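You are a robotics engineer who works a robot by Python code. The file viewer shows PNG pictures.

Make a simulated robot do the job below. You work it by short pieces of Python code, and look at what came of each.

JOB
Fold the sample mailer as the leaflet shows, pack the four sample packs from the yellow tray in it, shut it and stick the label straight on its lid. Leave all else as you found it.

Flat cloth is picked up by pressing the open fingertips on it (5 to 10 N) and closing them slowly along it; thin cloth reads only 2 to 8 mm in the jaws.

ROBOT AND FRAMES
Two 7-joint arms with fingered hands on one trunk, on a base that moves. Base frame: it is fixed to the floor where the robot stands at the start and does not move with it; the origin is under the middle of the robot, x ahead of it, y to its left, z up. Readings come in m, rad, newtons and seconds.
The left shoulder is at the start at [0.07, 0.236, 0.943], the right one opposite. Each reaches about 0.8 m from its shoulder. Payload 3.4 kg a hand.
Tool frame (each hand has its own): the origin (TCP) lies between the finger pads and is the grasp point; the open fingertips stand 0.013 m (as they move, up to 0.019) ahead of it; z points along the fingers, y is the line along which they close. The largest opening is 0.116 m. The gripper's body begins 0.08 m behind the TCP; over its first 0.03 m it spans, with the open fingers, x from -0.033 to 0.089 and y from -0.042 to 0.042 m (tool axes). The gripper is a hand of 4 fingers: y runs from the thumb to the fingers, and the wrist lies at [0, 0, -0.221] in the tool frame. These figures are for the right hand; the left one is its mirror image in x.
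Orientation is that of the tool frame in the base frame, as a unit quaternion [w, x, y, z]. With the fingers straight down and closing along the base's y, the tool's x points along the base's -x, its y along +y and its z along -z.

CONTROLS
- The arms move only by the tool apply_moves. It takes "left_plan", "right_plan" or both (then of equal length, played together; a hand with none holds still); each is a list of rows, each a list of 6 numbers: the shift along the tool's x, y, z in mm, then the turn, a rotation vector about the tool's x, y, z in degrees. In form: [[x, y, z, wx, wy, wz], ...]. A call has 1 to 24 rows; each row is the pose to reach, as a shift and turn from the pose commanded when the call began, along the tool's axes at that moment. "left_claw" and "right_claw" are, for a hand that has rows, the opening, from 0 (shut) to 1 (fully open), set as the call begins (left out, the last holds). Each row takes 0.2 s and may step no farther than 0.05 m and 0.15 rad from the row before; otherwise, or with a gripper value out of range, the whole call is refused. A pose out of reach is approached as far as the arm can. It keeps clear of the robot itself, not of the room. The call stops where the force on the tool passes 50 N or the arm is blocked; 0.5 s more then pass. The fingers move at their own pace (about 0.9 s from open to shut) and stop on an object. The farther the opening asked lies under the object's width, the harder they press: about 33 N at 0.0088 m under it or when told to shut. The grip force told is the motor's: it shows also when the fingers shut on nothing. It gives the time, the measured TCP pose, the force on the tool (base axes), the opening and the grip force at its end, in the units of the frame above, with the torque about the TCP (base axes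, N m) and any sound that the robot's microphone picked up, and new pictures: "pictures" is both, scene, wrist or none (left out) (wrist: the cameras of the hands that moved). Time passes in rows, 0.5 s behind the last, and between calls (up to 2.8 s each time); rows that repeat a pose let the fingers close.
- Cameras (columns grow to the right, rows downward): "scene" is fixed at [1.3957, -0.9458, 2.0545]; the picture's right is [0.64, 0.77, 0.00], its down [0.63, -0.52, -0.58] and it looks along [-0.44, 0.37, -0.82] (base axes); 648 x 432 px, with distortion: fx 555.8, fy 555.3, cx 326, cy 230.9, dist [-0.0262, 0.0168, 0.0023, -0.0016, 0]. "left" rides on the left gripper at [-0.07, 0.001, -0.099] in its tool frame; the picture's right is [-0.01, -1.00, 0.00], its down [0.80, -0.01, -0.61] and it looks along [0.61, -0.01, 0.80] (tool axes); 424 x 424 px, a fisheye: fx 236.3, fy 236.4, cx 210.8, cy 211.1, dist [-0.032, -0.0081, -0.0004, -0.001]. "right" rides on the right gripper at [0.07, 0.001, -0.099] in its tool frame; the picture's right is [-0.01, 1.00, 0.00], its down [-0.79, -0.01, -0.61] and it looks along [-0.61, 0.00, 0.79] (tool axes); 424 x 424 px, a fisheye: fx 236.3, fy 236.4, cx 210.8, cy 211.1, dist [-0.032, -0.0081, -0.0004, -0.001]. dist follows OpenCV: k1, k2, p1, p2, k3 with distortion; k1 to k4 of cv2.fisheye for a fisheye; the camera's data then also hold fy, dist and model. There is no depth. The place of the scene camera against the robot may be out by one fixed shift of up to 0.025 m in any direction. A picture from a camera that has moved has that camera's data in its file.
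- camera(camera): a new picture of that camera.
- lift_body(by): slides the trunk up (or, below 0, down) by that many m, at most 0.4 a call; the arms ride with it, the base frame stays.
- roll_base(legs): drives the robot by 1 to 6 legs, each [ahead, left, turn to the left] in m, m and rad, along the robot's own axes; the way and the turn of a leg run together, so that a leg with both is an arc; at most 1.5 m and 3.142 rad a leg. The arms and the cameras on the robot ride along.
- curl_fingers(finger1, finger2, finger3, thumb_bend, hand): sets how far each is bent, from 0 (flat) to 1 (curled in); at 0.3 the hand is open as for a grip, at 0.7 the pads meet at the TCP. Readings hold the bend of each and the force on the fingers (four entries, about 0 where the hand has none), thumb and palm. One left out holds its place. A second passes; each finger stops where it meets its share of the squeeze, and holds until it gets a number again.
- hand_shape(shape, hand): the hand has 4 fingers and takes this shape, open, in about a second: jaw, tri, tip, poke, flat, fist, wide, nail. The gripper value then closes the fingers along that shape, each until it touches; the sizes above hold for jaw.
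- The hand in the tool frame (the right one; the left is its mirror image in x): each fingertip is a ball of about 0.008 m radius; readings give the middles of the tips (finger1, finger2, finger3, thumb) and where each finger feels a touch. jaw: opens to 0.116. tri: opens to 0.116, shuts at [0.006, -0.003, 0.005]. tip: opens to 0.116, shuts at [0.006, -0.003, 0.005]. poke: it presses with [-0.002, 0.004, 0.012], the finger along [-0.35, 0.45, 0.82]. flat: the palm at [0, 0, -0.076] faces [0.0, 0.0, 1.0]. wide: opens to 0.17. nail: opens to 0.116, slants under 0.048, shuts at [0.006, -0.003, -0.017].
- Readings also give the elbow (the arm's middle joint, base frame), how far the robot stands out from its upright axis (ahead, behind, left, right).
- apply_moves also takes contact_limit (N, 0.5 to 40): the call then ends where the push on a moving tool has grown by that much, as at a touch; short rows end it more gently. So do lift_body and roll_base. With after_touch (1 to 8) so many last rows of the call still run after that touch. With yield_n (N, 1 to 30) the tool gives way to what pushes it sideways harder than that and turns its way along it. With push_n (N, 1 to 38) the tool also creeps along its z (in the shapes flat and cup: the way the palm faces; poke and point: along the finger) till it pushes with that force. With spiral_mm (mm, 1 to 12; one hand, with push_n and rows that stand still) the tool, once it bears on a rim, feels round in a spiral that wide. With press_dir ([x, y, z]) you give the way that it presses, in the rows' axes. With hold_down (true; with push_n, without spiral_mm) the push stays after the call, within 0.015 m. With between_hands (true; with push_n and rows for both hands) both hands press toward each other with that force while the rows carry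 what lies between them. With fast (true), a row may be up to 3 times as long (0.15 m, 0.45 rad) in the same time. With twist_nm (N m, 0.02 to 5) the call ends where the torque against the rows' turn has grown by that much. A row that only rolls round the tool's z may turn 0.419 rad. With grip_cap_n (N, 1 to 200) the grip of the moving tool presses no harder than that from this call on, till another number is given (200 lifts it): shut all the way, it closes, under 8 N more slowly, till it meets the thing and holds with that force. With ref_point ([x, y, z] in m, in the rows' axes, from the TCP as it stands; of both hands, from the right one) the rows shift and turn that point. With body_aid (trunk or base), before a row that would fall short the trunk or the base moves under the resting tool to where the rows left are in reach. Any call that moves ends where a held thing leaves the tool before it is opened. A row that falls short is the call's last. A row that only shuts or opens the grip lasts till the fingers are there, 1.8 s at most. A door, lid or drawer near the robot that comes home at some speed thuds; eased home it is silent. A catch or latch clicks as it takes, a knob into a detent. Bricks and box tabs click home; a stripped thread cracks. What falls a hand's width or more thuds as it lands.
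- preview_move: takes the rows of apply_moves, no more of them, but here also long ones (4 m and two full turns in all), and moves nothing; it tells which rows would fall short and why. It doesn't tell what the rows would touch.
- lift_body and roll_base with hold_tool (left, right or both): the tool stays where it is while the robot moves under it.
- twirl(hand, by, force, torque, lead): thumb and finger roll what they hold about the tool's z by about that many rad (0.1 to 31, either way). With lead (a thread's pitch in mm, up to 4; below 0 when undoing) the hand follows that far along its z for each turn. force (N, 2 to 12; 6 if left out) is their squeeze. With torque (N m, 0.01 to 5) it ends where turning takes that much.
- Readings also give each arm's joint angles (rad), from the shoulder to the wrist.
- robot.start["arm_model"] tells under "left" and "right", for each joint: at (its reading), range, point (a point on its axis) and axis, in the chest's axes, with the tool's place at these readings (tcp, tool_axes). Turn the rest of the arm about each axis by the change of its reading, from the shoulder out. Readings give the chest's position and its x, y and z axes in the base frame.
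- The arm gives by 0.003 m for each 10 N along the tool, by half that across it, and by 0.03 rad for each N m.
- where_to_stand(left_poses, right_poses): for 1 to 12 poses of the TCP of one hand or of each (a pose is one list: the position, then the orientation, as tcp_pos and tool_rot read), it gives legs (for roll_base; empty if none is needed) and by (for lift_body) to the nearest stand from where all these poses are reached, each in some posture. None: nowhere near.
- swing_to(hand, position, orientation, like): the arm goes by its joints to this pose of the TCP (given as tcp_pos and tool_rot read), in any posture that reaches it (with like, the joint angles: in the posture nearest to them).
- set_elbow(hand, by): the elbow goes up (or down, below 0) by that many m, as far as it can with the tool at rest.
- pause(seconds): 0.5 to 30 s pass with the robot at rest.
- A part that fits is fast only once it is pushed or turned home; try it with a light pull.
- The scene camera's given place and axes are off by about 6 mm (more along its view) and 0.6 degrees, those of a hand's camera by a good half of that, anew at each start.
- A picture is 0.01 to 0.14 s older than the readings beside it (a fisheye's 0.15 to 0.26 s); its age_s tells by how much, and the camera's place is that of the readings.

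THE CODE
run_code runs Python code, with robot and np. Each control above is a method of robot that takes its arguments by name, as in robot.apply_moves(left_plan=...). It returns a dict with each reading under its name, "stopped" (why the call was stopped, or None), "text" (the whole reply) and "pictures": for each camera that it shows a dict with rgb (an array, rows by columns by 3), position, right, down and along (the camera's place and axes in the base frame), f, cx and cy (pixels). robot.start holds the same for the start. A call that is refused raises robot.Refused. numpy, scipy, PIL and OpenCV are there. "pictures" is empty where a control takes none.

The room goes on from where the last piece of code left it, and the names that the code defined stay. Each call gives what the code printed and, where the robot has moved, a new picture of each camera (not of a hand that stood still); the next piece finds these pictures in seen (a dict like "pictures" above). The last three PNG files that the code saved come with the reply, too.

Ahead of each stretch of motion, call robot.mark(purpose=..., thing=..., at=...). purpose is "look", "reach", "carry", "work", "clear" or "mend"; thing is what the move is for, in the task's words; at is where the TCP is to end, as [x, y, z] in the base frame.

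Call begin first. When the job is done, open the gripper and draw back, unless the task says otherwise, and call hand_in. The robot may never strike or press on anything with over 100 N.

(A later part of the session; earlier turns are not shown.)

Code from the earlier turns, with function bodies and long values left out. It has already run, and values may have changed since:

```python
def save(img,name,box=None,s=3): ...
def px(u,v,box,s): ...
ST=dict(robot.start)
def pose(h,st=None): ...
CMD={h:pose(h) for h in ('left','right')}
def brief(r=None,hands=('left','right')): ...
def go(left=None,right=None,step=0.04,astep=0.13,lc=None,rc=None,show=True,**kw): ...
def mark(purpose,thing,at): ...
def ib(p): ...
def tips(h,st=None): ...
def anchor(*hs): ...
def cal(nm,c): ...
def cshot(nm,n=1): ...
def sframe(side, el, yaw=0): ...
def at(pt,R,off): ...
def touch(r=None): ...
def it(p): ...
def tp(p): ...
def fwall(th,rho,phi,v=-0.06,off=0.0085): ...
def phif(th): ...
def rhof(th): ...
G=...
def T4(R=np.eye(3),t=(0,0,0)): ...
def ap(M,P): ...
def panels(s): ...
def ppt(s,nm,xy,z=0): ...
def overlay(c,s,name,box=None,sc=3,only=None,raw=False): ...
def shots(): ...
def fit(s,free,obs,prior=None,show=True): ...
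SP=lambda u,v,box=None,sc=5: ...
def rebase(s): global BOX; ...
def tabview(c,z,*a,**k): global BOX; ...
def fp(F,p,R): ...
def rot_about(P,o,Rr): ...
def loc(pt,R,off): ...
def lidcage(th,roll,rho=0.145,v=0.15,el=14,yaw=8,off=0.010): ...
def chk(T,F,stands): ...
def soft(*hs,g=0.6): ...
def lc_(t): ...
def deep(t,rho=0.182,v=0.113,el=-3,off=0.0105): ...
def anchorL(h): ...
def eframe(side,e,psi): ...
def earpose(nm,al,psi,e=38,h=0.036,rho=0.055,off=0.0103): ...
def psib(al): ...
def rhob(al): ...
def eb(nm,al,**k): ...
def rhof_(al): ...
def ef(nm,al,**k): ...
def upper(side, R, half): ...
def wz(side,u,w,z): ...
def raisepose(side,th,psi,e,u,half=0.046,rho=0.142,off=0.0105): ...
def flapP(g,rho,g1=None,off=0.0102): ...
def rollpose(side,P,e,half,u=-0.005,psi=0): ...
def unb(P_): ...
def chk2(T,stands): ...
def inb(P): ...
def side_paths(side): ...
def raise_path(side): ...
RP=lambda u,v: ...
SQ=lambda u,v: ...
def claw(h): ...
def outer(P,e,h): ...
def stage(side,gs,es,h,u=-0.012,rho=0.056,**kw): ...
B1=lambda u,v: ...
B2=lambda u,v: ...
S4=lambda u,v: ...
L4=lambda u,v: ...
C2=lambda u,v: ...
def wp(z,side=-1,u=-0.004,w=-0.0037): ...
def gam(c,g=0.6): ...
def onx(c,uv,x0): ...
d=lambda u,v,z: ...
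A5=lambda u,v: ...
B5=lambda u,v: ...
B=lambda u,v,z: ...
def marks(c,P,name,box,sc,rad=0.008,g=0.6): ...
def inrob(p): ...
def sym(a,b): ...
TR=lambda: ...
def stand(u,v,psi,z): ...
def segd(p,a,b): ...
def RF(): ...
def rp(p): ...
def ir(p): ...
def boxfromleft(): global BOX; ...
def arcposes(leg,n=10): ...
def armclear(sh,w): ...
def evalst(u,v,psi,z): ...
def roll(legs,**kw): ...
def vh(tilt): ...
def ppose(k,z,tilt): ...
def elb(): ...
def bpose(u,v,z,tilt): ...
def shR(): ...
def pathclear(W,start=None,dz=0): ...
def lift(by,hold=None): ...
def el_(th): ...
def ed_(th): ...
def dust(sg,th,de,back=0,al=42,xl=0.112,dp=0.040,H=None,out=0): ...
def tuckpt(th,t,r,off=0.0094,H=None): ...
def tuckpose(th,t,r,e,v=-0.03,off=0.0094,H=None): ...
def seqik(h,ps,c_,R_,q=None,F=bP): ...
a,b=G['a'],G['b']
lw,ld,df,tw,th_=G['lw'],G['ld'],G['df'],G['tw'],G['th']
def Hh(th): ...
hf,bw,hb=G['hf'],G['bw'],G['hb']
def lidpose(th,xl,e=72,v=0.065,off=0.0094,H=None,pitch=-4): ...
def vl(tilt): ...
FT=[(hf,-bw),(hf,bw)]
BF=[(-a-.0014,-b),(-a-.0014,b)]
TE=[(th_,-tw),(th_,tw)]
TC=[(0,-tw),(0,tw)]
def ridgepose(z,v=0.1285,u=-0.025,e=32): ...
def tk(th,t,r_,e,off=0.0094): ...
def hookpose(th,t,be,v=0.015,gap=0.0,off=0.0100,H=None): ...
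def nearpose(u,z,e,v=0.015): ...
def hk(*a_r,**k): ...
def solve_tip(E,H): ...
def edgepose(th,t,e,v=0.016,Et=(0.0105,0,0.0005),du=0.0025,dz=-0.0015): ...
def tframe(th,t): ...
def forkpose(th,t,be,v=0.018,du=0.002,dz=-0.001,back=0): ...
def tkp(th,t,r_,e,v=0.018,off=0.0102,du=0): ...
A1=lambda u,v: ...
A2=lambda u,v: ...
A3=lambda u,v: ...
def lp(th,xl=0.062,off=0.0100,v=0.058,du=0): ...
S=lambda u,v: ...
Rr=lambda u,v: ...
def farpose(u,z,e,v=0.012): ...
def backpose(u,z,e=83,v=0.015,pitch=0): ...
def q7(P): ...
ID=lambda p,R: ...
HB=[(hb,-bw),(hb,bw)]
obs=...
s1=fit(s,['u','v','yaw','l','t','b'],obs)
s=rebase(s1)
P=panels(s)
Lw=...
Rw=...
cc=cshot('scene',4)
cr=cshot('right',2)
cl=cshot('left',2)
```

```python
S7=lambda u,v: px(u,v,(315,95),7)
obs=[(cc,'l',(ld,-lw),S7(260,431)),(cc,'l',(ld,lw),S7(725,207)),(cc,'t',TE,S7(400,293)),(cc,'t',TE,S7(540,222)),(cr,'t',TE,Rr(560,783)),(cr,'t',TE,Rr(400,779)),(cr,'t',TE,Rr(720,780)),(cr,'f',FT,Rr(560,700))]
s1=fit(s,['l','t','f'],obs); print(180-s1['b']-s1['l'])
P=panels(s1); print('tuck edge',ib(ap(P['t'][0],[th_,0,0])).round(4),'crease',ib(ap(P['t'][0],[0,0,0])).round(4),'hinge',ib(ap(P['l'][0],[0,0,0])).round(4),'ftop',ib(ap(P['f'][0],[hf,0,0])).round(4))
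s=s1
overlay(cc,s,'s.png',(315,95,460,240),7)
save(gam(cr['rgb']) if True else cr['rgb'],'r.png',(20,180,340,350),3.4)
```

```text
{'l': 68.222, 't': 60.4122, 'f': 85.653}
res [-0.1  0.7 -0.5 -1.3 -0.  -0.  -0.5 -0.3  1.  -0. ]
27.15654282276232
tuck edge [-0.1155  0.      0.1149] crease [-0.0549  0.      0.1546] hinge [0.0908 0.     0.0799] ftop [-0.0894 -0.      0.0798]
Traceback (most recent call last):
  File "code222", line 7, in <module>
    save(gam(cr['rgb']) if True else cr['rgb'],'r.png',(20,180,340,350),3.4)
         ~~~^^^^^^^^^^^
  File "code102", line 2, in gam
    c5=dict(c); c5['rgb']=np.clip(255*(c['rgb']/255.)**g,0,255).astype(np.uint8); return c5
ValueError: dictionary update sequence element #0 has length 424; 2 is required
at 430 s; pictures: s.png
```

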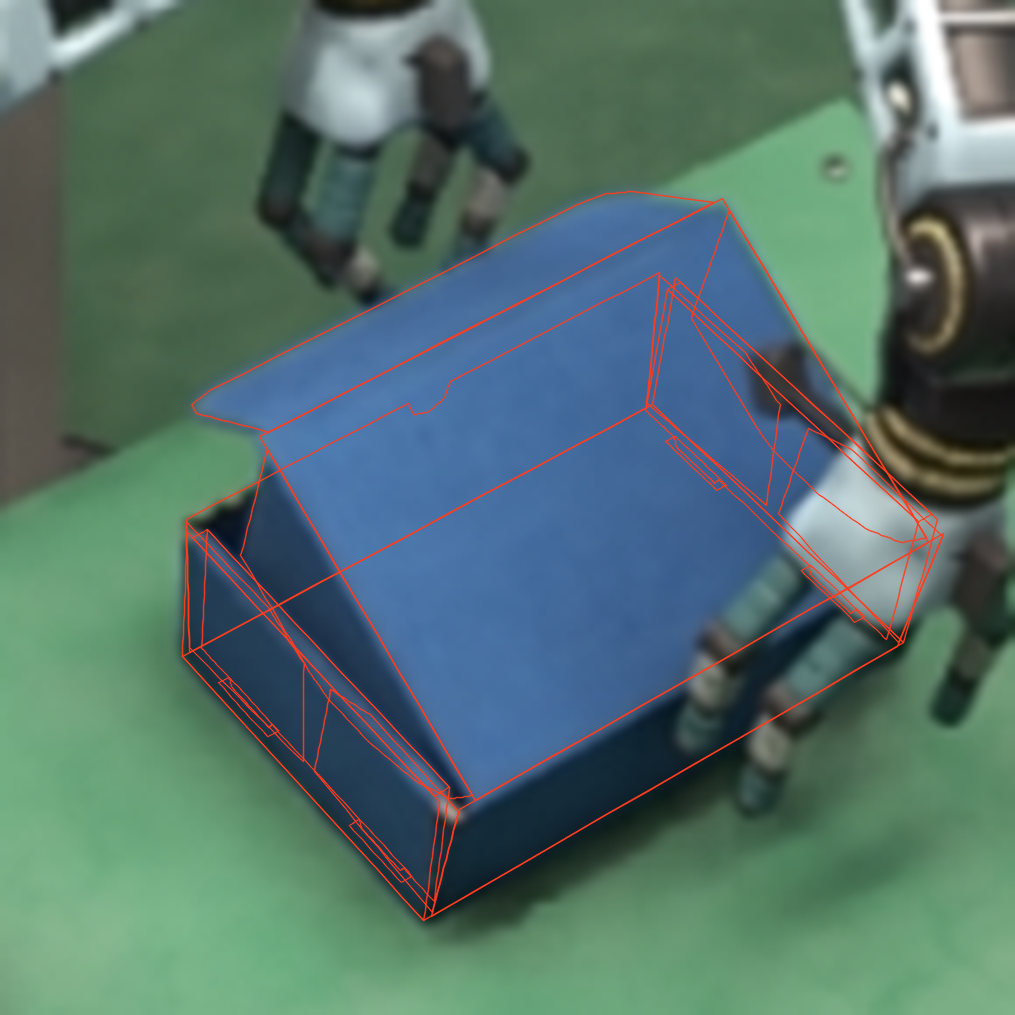

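```python
def edgepose(th,t,e=78,depth=0.011,gap=0.0,v=0.033):
    E=tuckpt(th,t,G['th'],off=0); er=np.radians(e)
    c=E+depth*np.array([np.cos(er),0,-np.sin(er)])+(0.0088+gap)*np.array([-np.sin(er),0,-np.cos(er)])
    return farpose(c[0],c[2]-0.002,e,v)
def facepose(th,t,r_,e,off=0.0102,v=0.033,du=0,dz=0):
    c=tuckpt(th,t,r_,off=off); return farpose(c[0]+du,c[2]+dz,e,v)
Rw=[edgepose(27,60,gap=0.005),edgepose(27.3,62),edgepose(29,68),edgepose(33.5,73),edgepose(33.5,62),edgepose(33.5,60,gap=0.005,depth=0.004),facepose(33,60,0.075,79,off=0.017),facepose(33,60,0.042,80,off=0.016)]
Lb=backpose(0.0992,0.060,80,0.035)
Lw=[Lb]*len(Rw)
for w in Rw: print(ib(w[0]+w[1]@[-0.019,0,0.005]).round(4))
mark('work','mailer lid (raise it by the tuck edge)',Rw[-1][0])
r=go(left=Lw,right=Rw,step=[0.012,0.006,0.005,0.005,0.008,0.008,0.012,0.014])
print('L tips',np.array([ib(p) for p in tips('left')]).round(4)); print('R tips',np.array([ib(p) for p in tips('right')]).round(4))
cc=cshot('scene',4); cr=cshot('right',2); cl=cshot('left',2)
s['t']=60; s['l']=180-s['b']-33.5
overlay(cc,s,'s.png',(315,95,460,240),7)
overlay(cr,s,'r.png',None,2.6)
overlay(cl,s,'l.png',None,2.6)
```

```text
[-0.1275  0.033   0.0992]
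[-0.121   0.033   0.0993]
[-0.1154  0.033   0.0992]
[-0.1084  0.033   0.1097]
[-0.1161  0.033   0.1212]
[-0.1236  0.033   0.1293]
[-0.1214  0.033   0.1503]
[-0.0916  0.033   0.1644]
t=435.0 stopped=None
  left [ 0.8412 -0.0842  0.8645] z [-0.014 -0.173 -0.985] x [ 0.996 -0.088  0.002] F [0.9, -0.3, 0.3] w 0.0919 g 0.1 ff [0.0, 0.1, 0.0, 0.0, 0.5, 0.0] err [ 1.3 -0.1  0. ]
  right [ 0.6112 -0.0663  0.9692] z [ 0.173 -0.014 -0.985] x [-0.981  0.087 -0.173] F [0.3, 0.1, -0.3] w 0.0239 g 0.1 ff [0.0, 0.0, 0.0, 0.1, 0.0, 0.1] err [-0.   0.4  1.7]
  > left joints allow a turn about the tool's z of: [5.061, -1.047]
  > right joints allow a turn about the tool's z of: [3.316, -3.142]
L tips [[ 0.1009 -0.0182  0.0674]
 [ 0.1387 -0.0174  0.0675]
 [ 0.138   0.0872  0.0491]
 [ 0.1021  0.087   0.0492]]
R tips [[-0.1286  0.0545  0.1596]
 [-0.0914  0.0539  0.1674]
 [-0.0919  0.0124  0.1661]
 [-0.1294  0.013   0.1595]]
at 435 s; pictures: scene, right, left, s.png, r.png, l.png
```

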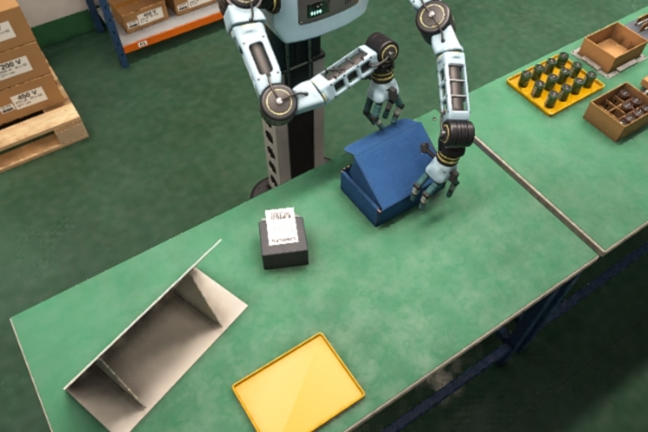

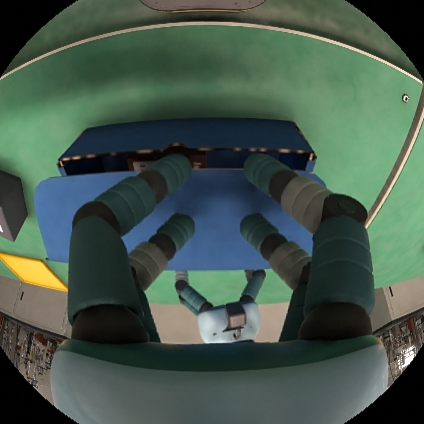

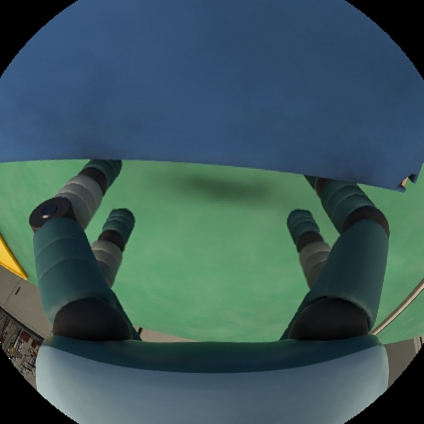

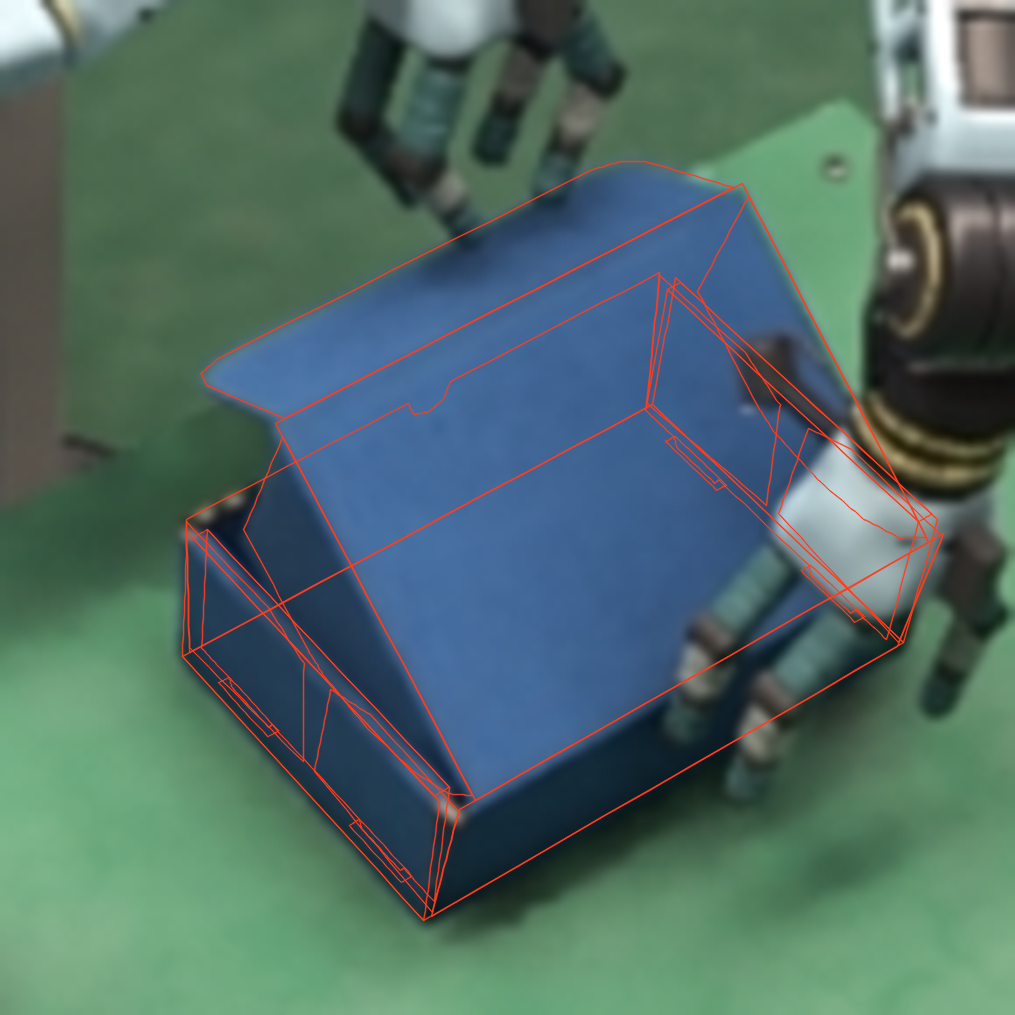

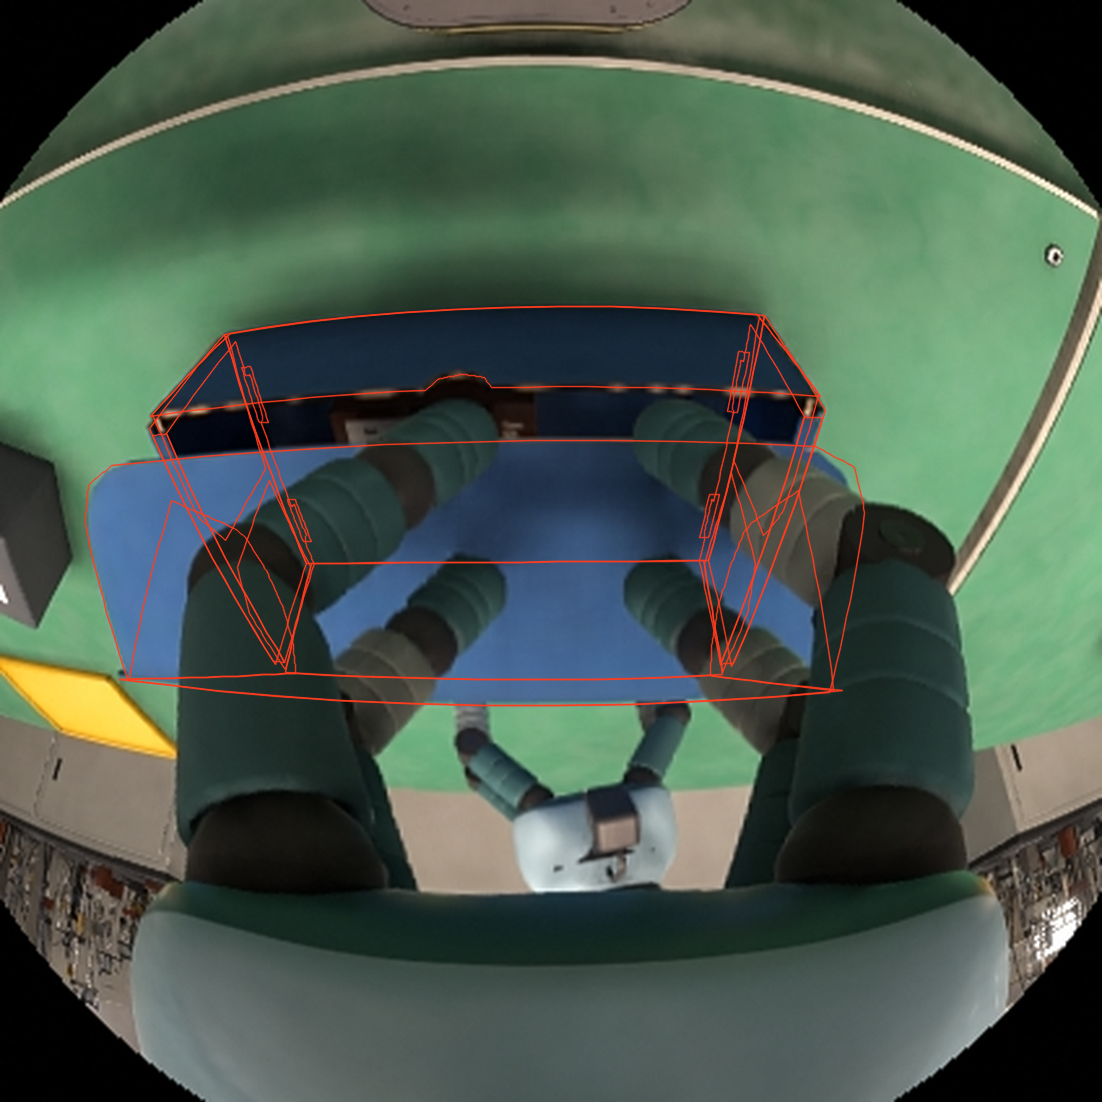

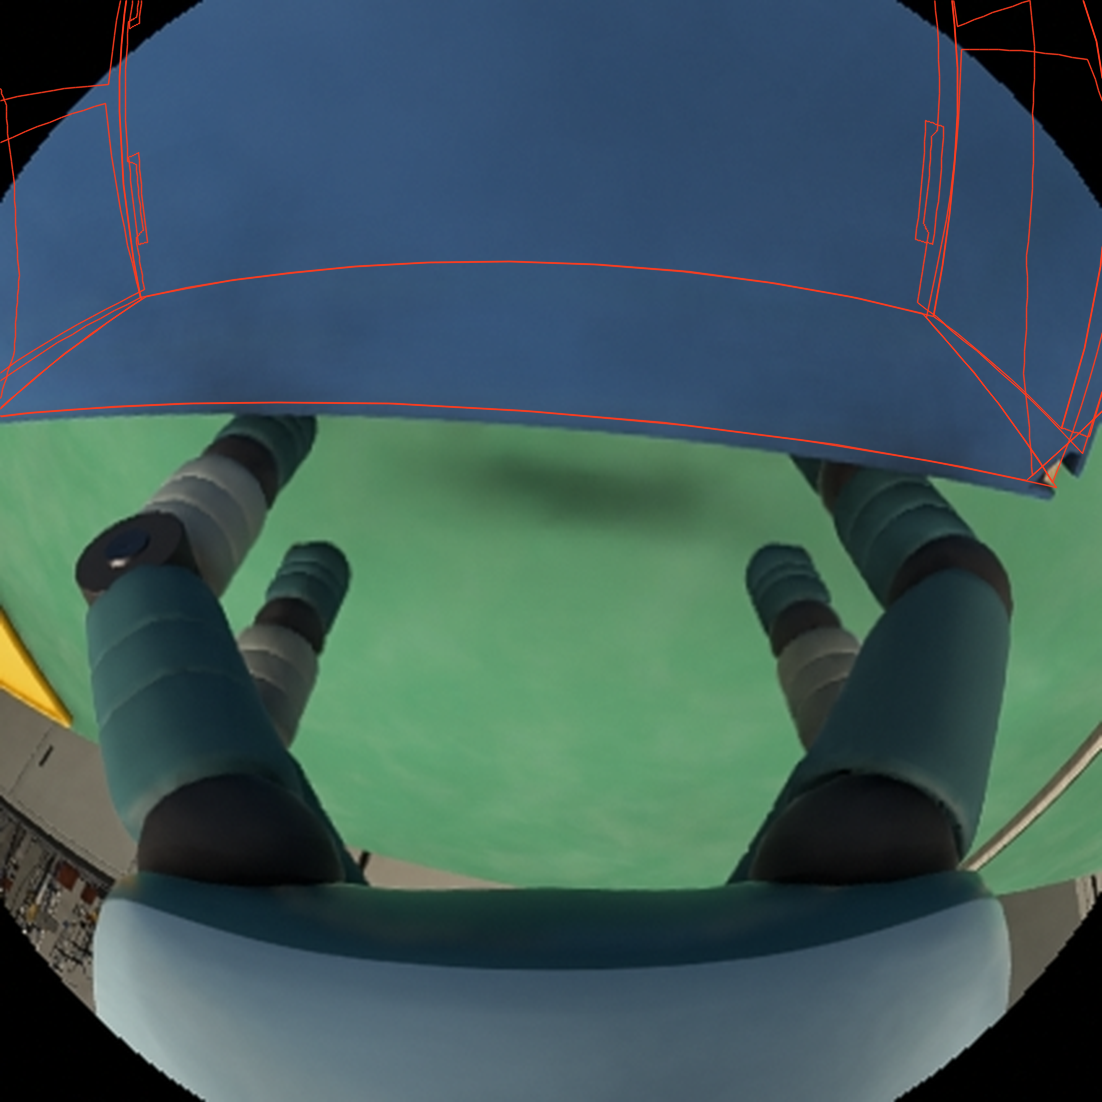

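```python
HG=np.array([0.0912,0,0.080])
seq=[(33.3,60,0.040,81,0.0102,0),(33.2,70,0.039,83,0.0102,0.0005),(33,80,0.038,85,0.0102,0.001),(33,90,0.037,87,0.010,0.002),(32.7,98,0.037,89,0.0098,0.003),(32.3,105,0.037,90,0.0096,0.0035)]
Rw=[facepose(th,t,r_,e,off=off,du=du,dz=-0.0015) for th,t,r_,e,off,du in seq]
for w in Rw: print(ib(w[0]+w[1]@[-0.019,0,0.005]).round(4))
mark('work','mailer tuck flap (fold it in)',Rw[-1][0])
r=go(right=Rw,step=0.0045)
brief(r,['left'])
print('L tips',np.array([ib(p) for p in tips('left')]).round(4)); print('R tips',np.array([ib(p) for p in tips('right')]).round(4)); print(r['right_touch'])
cc=cshot('scene',4); cr=cshot('right',2); cl=cshot('left',2)
s['t']=105; s['l']=180-s['b']-32.3
overlay(cc,s,'s.png',(315,95,460,240),7)
overlay(gam(cr),s,'r.png',None,2.6,raw=True)
overlay(gam(cr),s,'r2.png',None,2.6,only=['t','f','base'])
```

```text
[-0.086   0.033   0.1596]
[-0.0827  0.033   0.153 ]
[-0.0785  0.033   0.1469]
[-0.0727  0.033   0.1421]
[-0.068   0.033   0.1375]
[-0.0639  0.033   0.1336]
t=437.9 stopped=None
  right [ 0.639  -0.0687  0.9418] z [ 0.  0. -1.] x [-0.996  0.084  0.   ] F [-5.2, -0.3, 2.5] w 0.0239 g 0.1 ff [0.0, 2.6, 3.5, 0.1, 0.1, 0.1] err [-0.3  0.5  1.7]
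  > right joints allow a turn about the tool's z of: [3.491, -2.967]
t=437.9 stopped=None
  left [ 0.841  -0.0838  0.8648] z [-0.014 -0.171 -0.985] x [ 0.996 -0.09   0.002] F [3.3, 0.1, 0.3] w 0.0907 g 0.1 ff [1.4, 0.0, 0.0, 0.1, 2.7, 0.0] err [1.1 0.3 0.3]
  > right joints allow a turn about the tool's z of: [3.491, -2.967]
L tips [[ 0.1001 -0.0172  0.0684]
 [ 0.1384 -0.0171  0.0677]
 [ 0.1378  0.0875  0.0495]
 [ 0.1001  0.088   0.0496]]
R tips [[-0.102   0.0545  0.1353]
 [-0.0643  0.0546  0.135 ]
 [-0.0644  0.0125  0.1354]
 [-0.1025  0.013   0.1354]]
[None, [-0.0238, 0.0223, 0.0112], [-0.0242, -0.022, 0.012], None]
at 438 s; pictures: scene, right, s.png, r.png, r2.png
```

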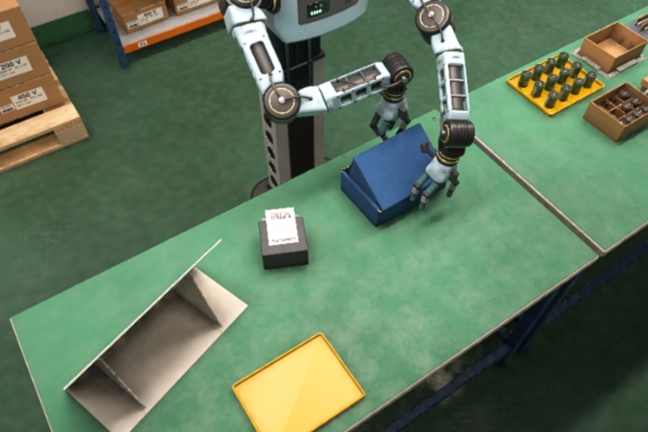

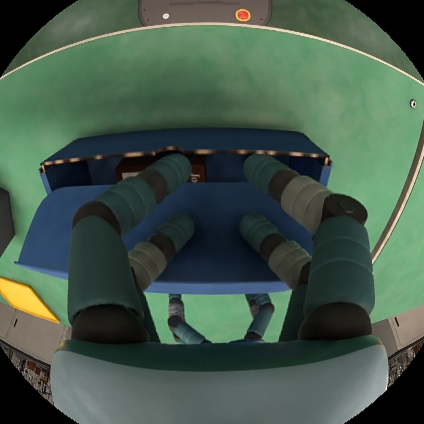

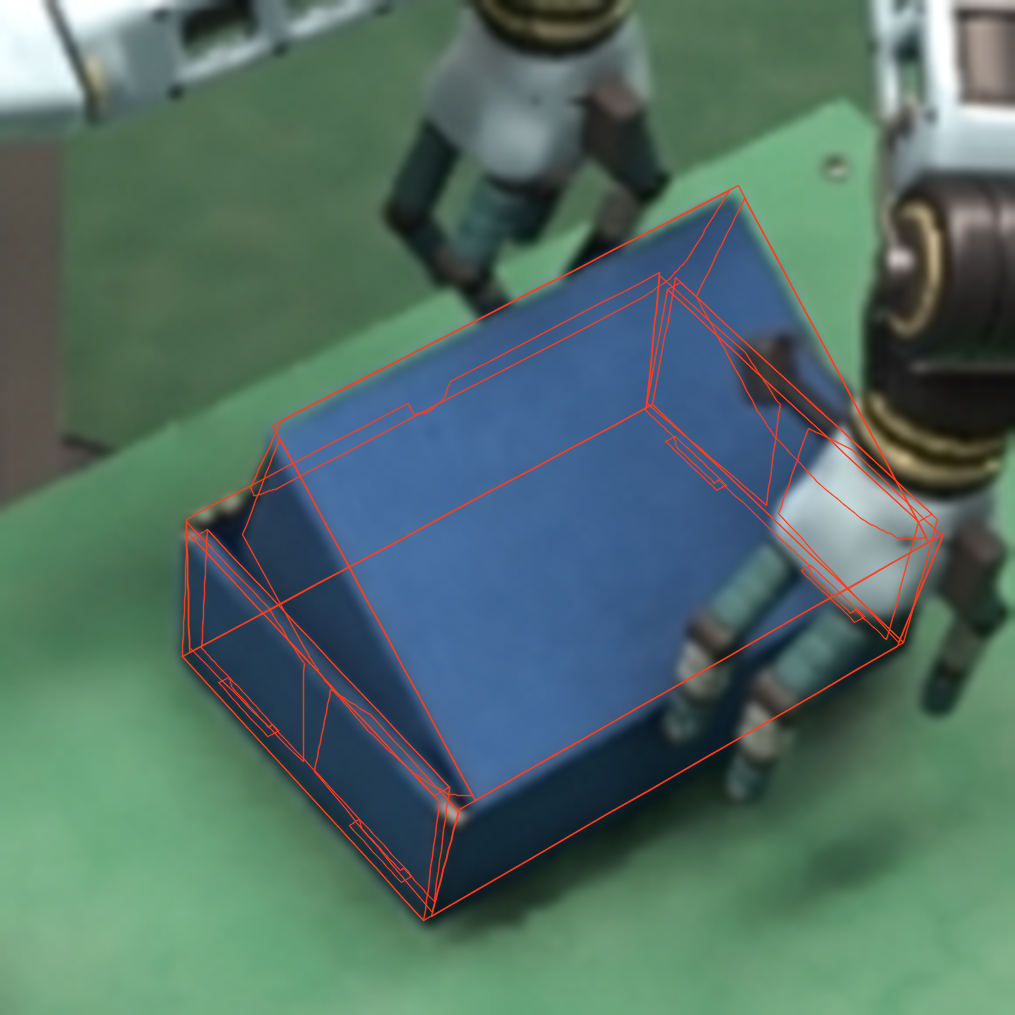

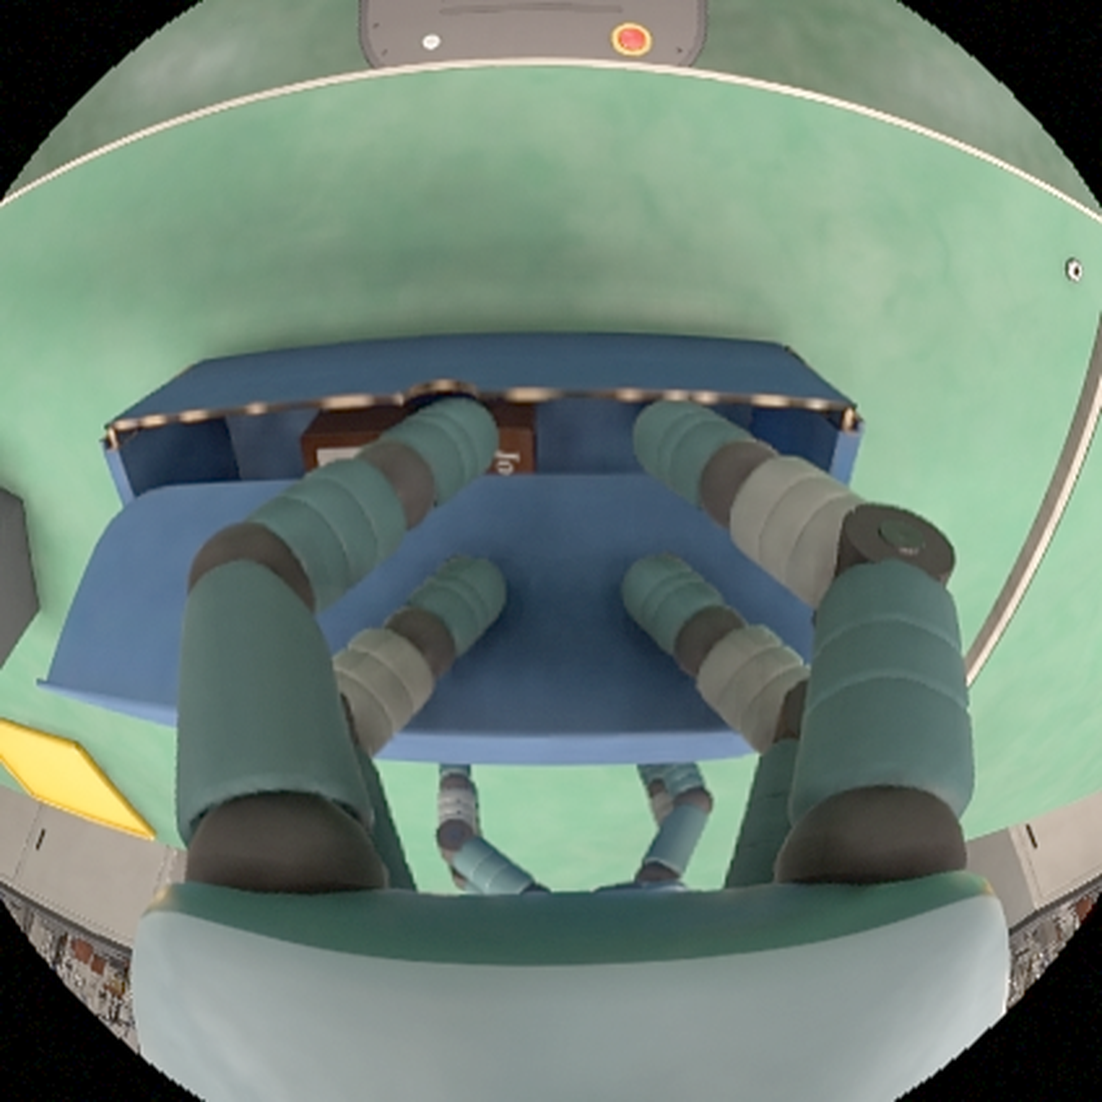

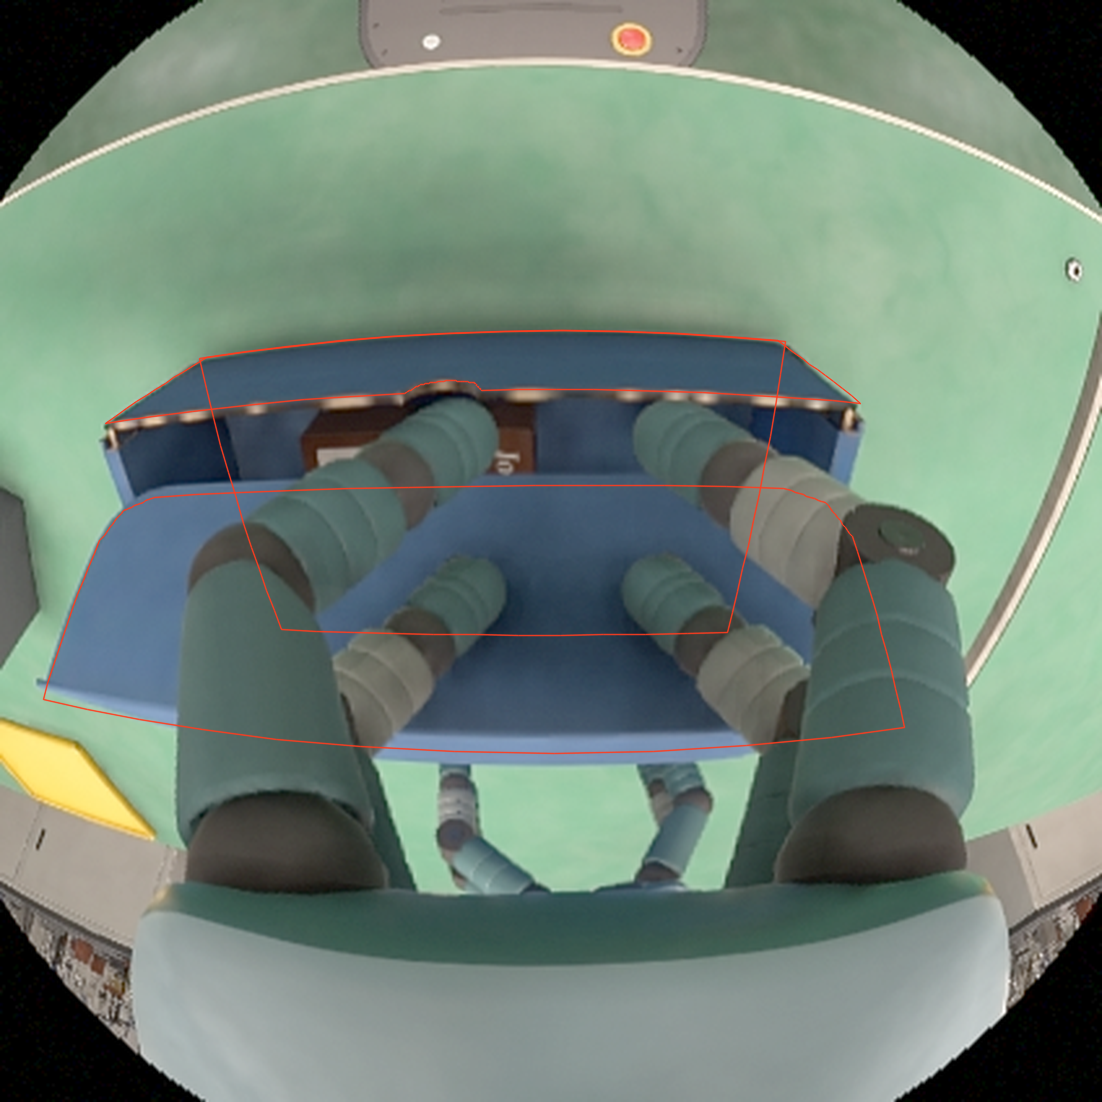

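```python
obs=[(cc,'l',(ld,-lw),S7(272,430)),(cc,'l',(ld,lw),S7(735,193)),(cr,'t',TE,Rr(560,475)),(cr,'t',TE,Rr(250,481)),(cr,'t',TC,Rr(560,740)),(cr,'l',(ld,-lw),Rr(38,683)),(cr,'f',FT,Rr(560,395)),(cr,'f',FT,Rr(250,408)),(cr,'f',FT,Rr(760,400)),
 (cr,'base',BF,Rr(560,333)),(cr,'base',(-0.0848,-b),Rr(197,361)),(cr,'base',(-0.0848,b),Rr(788,346))]
s1=fit(s,['l','t','f','b','u'],obs); print(180-s1['b']-s1['l'])
P=panels(s1); print('tuck edge',ib(ap(P['t'][0],[th_,0,0])).round(4),'crease',ib(ap(P['t'][0],[0,0,0])).round(4),'hinge',ib(ap(P['l'][0],[0,0,0])).round(4),'ftop',ib(ap(P['f'][0],[hf,0,0])).round(4))
Mi=np.linalg.inv(P['t'][0]); print('balls in tuck frame',[ap(Mi,p).round(4) for p in tips('right')[1:3]])
p,R=pose('right'); print('touch in tuck frame',[ap(Mi,p+R@np.array(q)).round(4) for q in ST['right_touch'] if q is not None])
overlay(cl,s1,'l.png',None,2.6)
```

```text
{'l': 63.3425, 't': 102.9687, 'f': 84.7748, 'b': 85.7481, 'u': 0.0028}
res [-0.2 -0.1  0.  -0.4  0.3 -0.4  0.8  0.   1.6 -0.4  0.4  0.  -0.2  1.1  0.1 -1.3 -0.7]
30.909419561534307
tuck edge [-0.0708 -0.      0.0951] crease [-0.0484  0.      0.1641] hinge [0.0921 0.     0.08  ] ftop [-0.0878  0.      0.0797]
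balls in tuck frame [array([ 0.0326,  0.0546, -0.0061]), array([ 0.0323,  0.0125, -0.0064])]
touch in tuck frame [array([0.0367, 0.0558, 0.0002]), array([0.0373, 0.0115, 0.001 ])]
at 438 s; pictures: l.png
```

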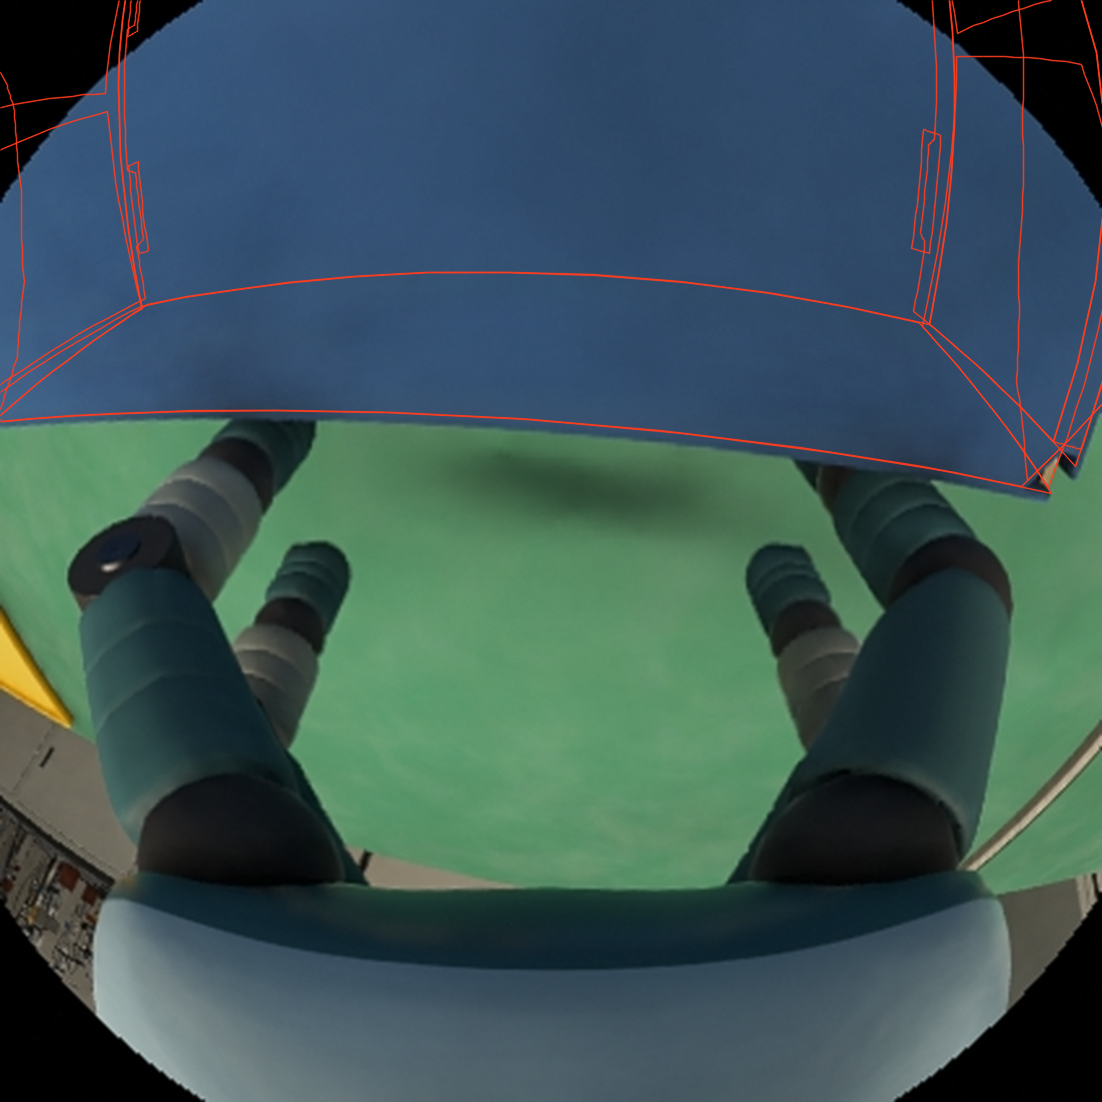

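```python
s=s1; HG=np.array([0.0921,0,0.080])
cur=ib(CMD['right'][0]+CMD['right'][1]@[-0.019,0,0.005]); base=tuckpt(30.9,103,0.0325,off=0.0062); dl=cur-base; print(dl)
def fpz(th,t,r_,e,off=0.0062):
    c=tuckpt(th,t,r_,off=off)+dl; return farpose(c[0],c[2],e,c[1])
Rw=[fpz(29.8,104,0.0325,95,0.0066),fpz(27,105,0.033,95,0.0068),fpz(24,105,0.0335,92,0.0068),fpz(21,104.5,0.034,89,0.0068),fpz(18.5,103,0.034,87,0.0068)]
for w in Rw: print(ib(w[0]+w[1]@[-0.019,0,0.005]).round(4))
mark('work','mailer lid (lower it with the tuck going in)',Rw[-1][0])
r=go(right=Rw,step=0.004)
brief(r,['left'])
print('R tips',np.array([ib(p) for p in tips('right')]).round(4)); print(r['right_touch'])
cc=cshot('scene',4); cr=cshot('right',2)
s['t']=103; s['l']=180-s['b']-18.5
overlay(cc,s,'s.png',(315,95,460,240),7)
overlay(gam(cr),s,'r.png',None,2.6,raw=True)
overlay(gam(cr),s,'r2.png',None,2.6,only=['t','f','base'])
```

```text
[ 0.0004  0.033  -0.0015]
[-0.0648  0.033   0.1304]
[-0.0669  0.033   0.122 ]
[-0.0691  0.033   0.1131]
[-0.071   0.033   0.1041]
[-0.0728  0.033   0.0972]
t=440.9 stopped=None
  right [ 0.6291 -0.0675  0.9039] z [ 0.052 -0.    -0.999] x [-0.995  0.084 -0.052] F [-3.6, 0.0, 2.7] w 0.024 g 0.0 ff [0.0, 2.0, 2.2, 0.0, 0.1, 0.0] err [-1.1  0.9  1.2]
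  > right joints allow a turn about the tool's z of: [3.316, -2.967]
t=440.9 stopped=None
  left [ 0.8405 -0.0849  0.8652] z [-0.016 -0.173 -0.985] x [ 0.996 -0.09  -0.   ] F [4.6, -1.1, -1.1] w 0.0897 g 0.1 ff [1.6, 0.1, 0.1, 0.0, 2.9, 0.1] err [ 0.6 -0.8  0.7]
  > right joints allow a turn about the tool's z of: [3.316, -2.967]
R tips [[-0.1116  0.0548  0.0965]
 [-0.074   0.0549  0.0982]
 [-0.0742  0.0128  0.0984]
 [-0.1122  0.0133  0.0964]]
[None, [-0.025, 0.0208, 0.0059], [-0.0247, -0.0208, 0.0054], None]
at 441 s; pictures: scene, right, s.png, r.png, r2.png
```

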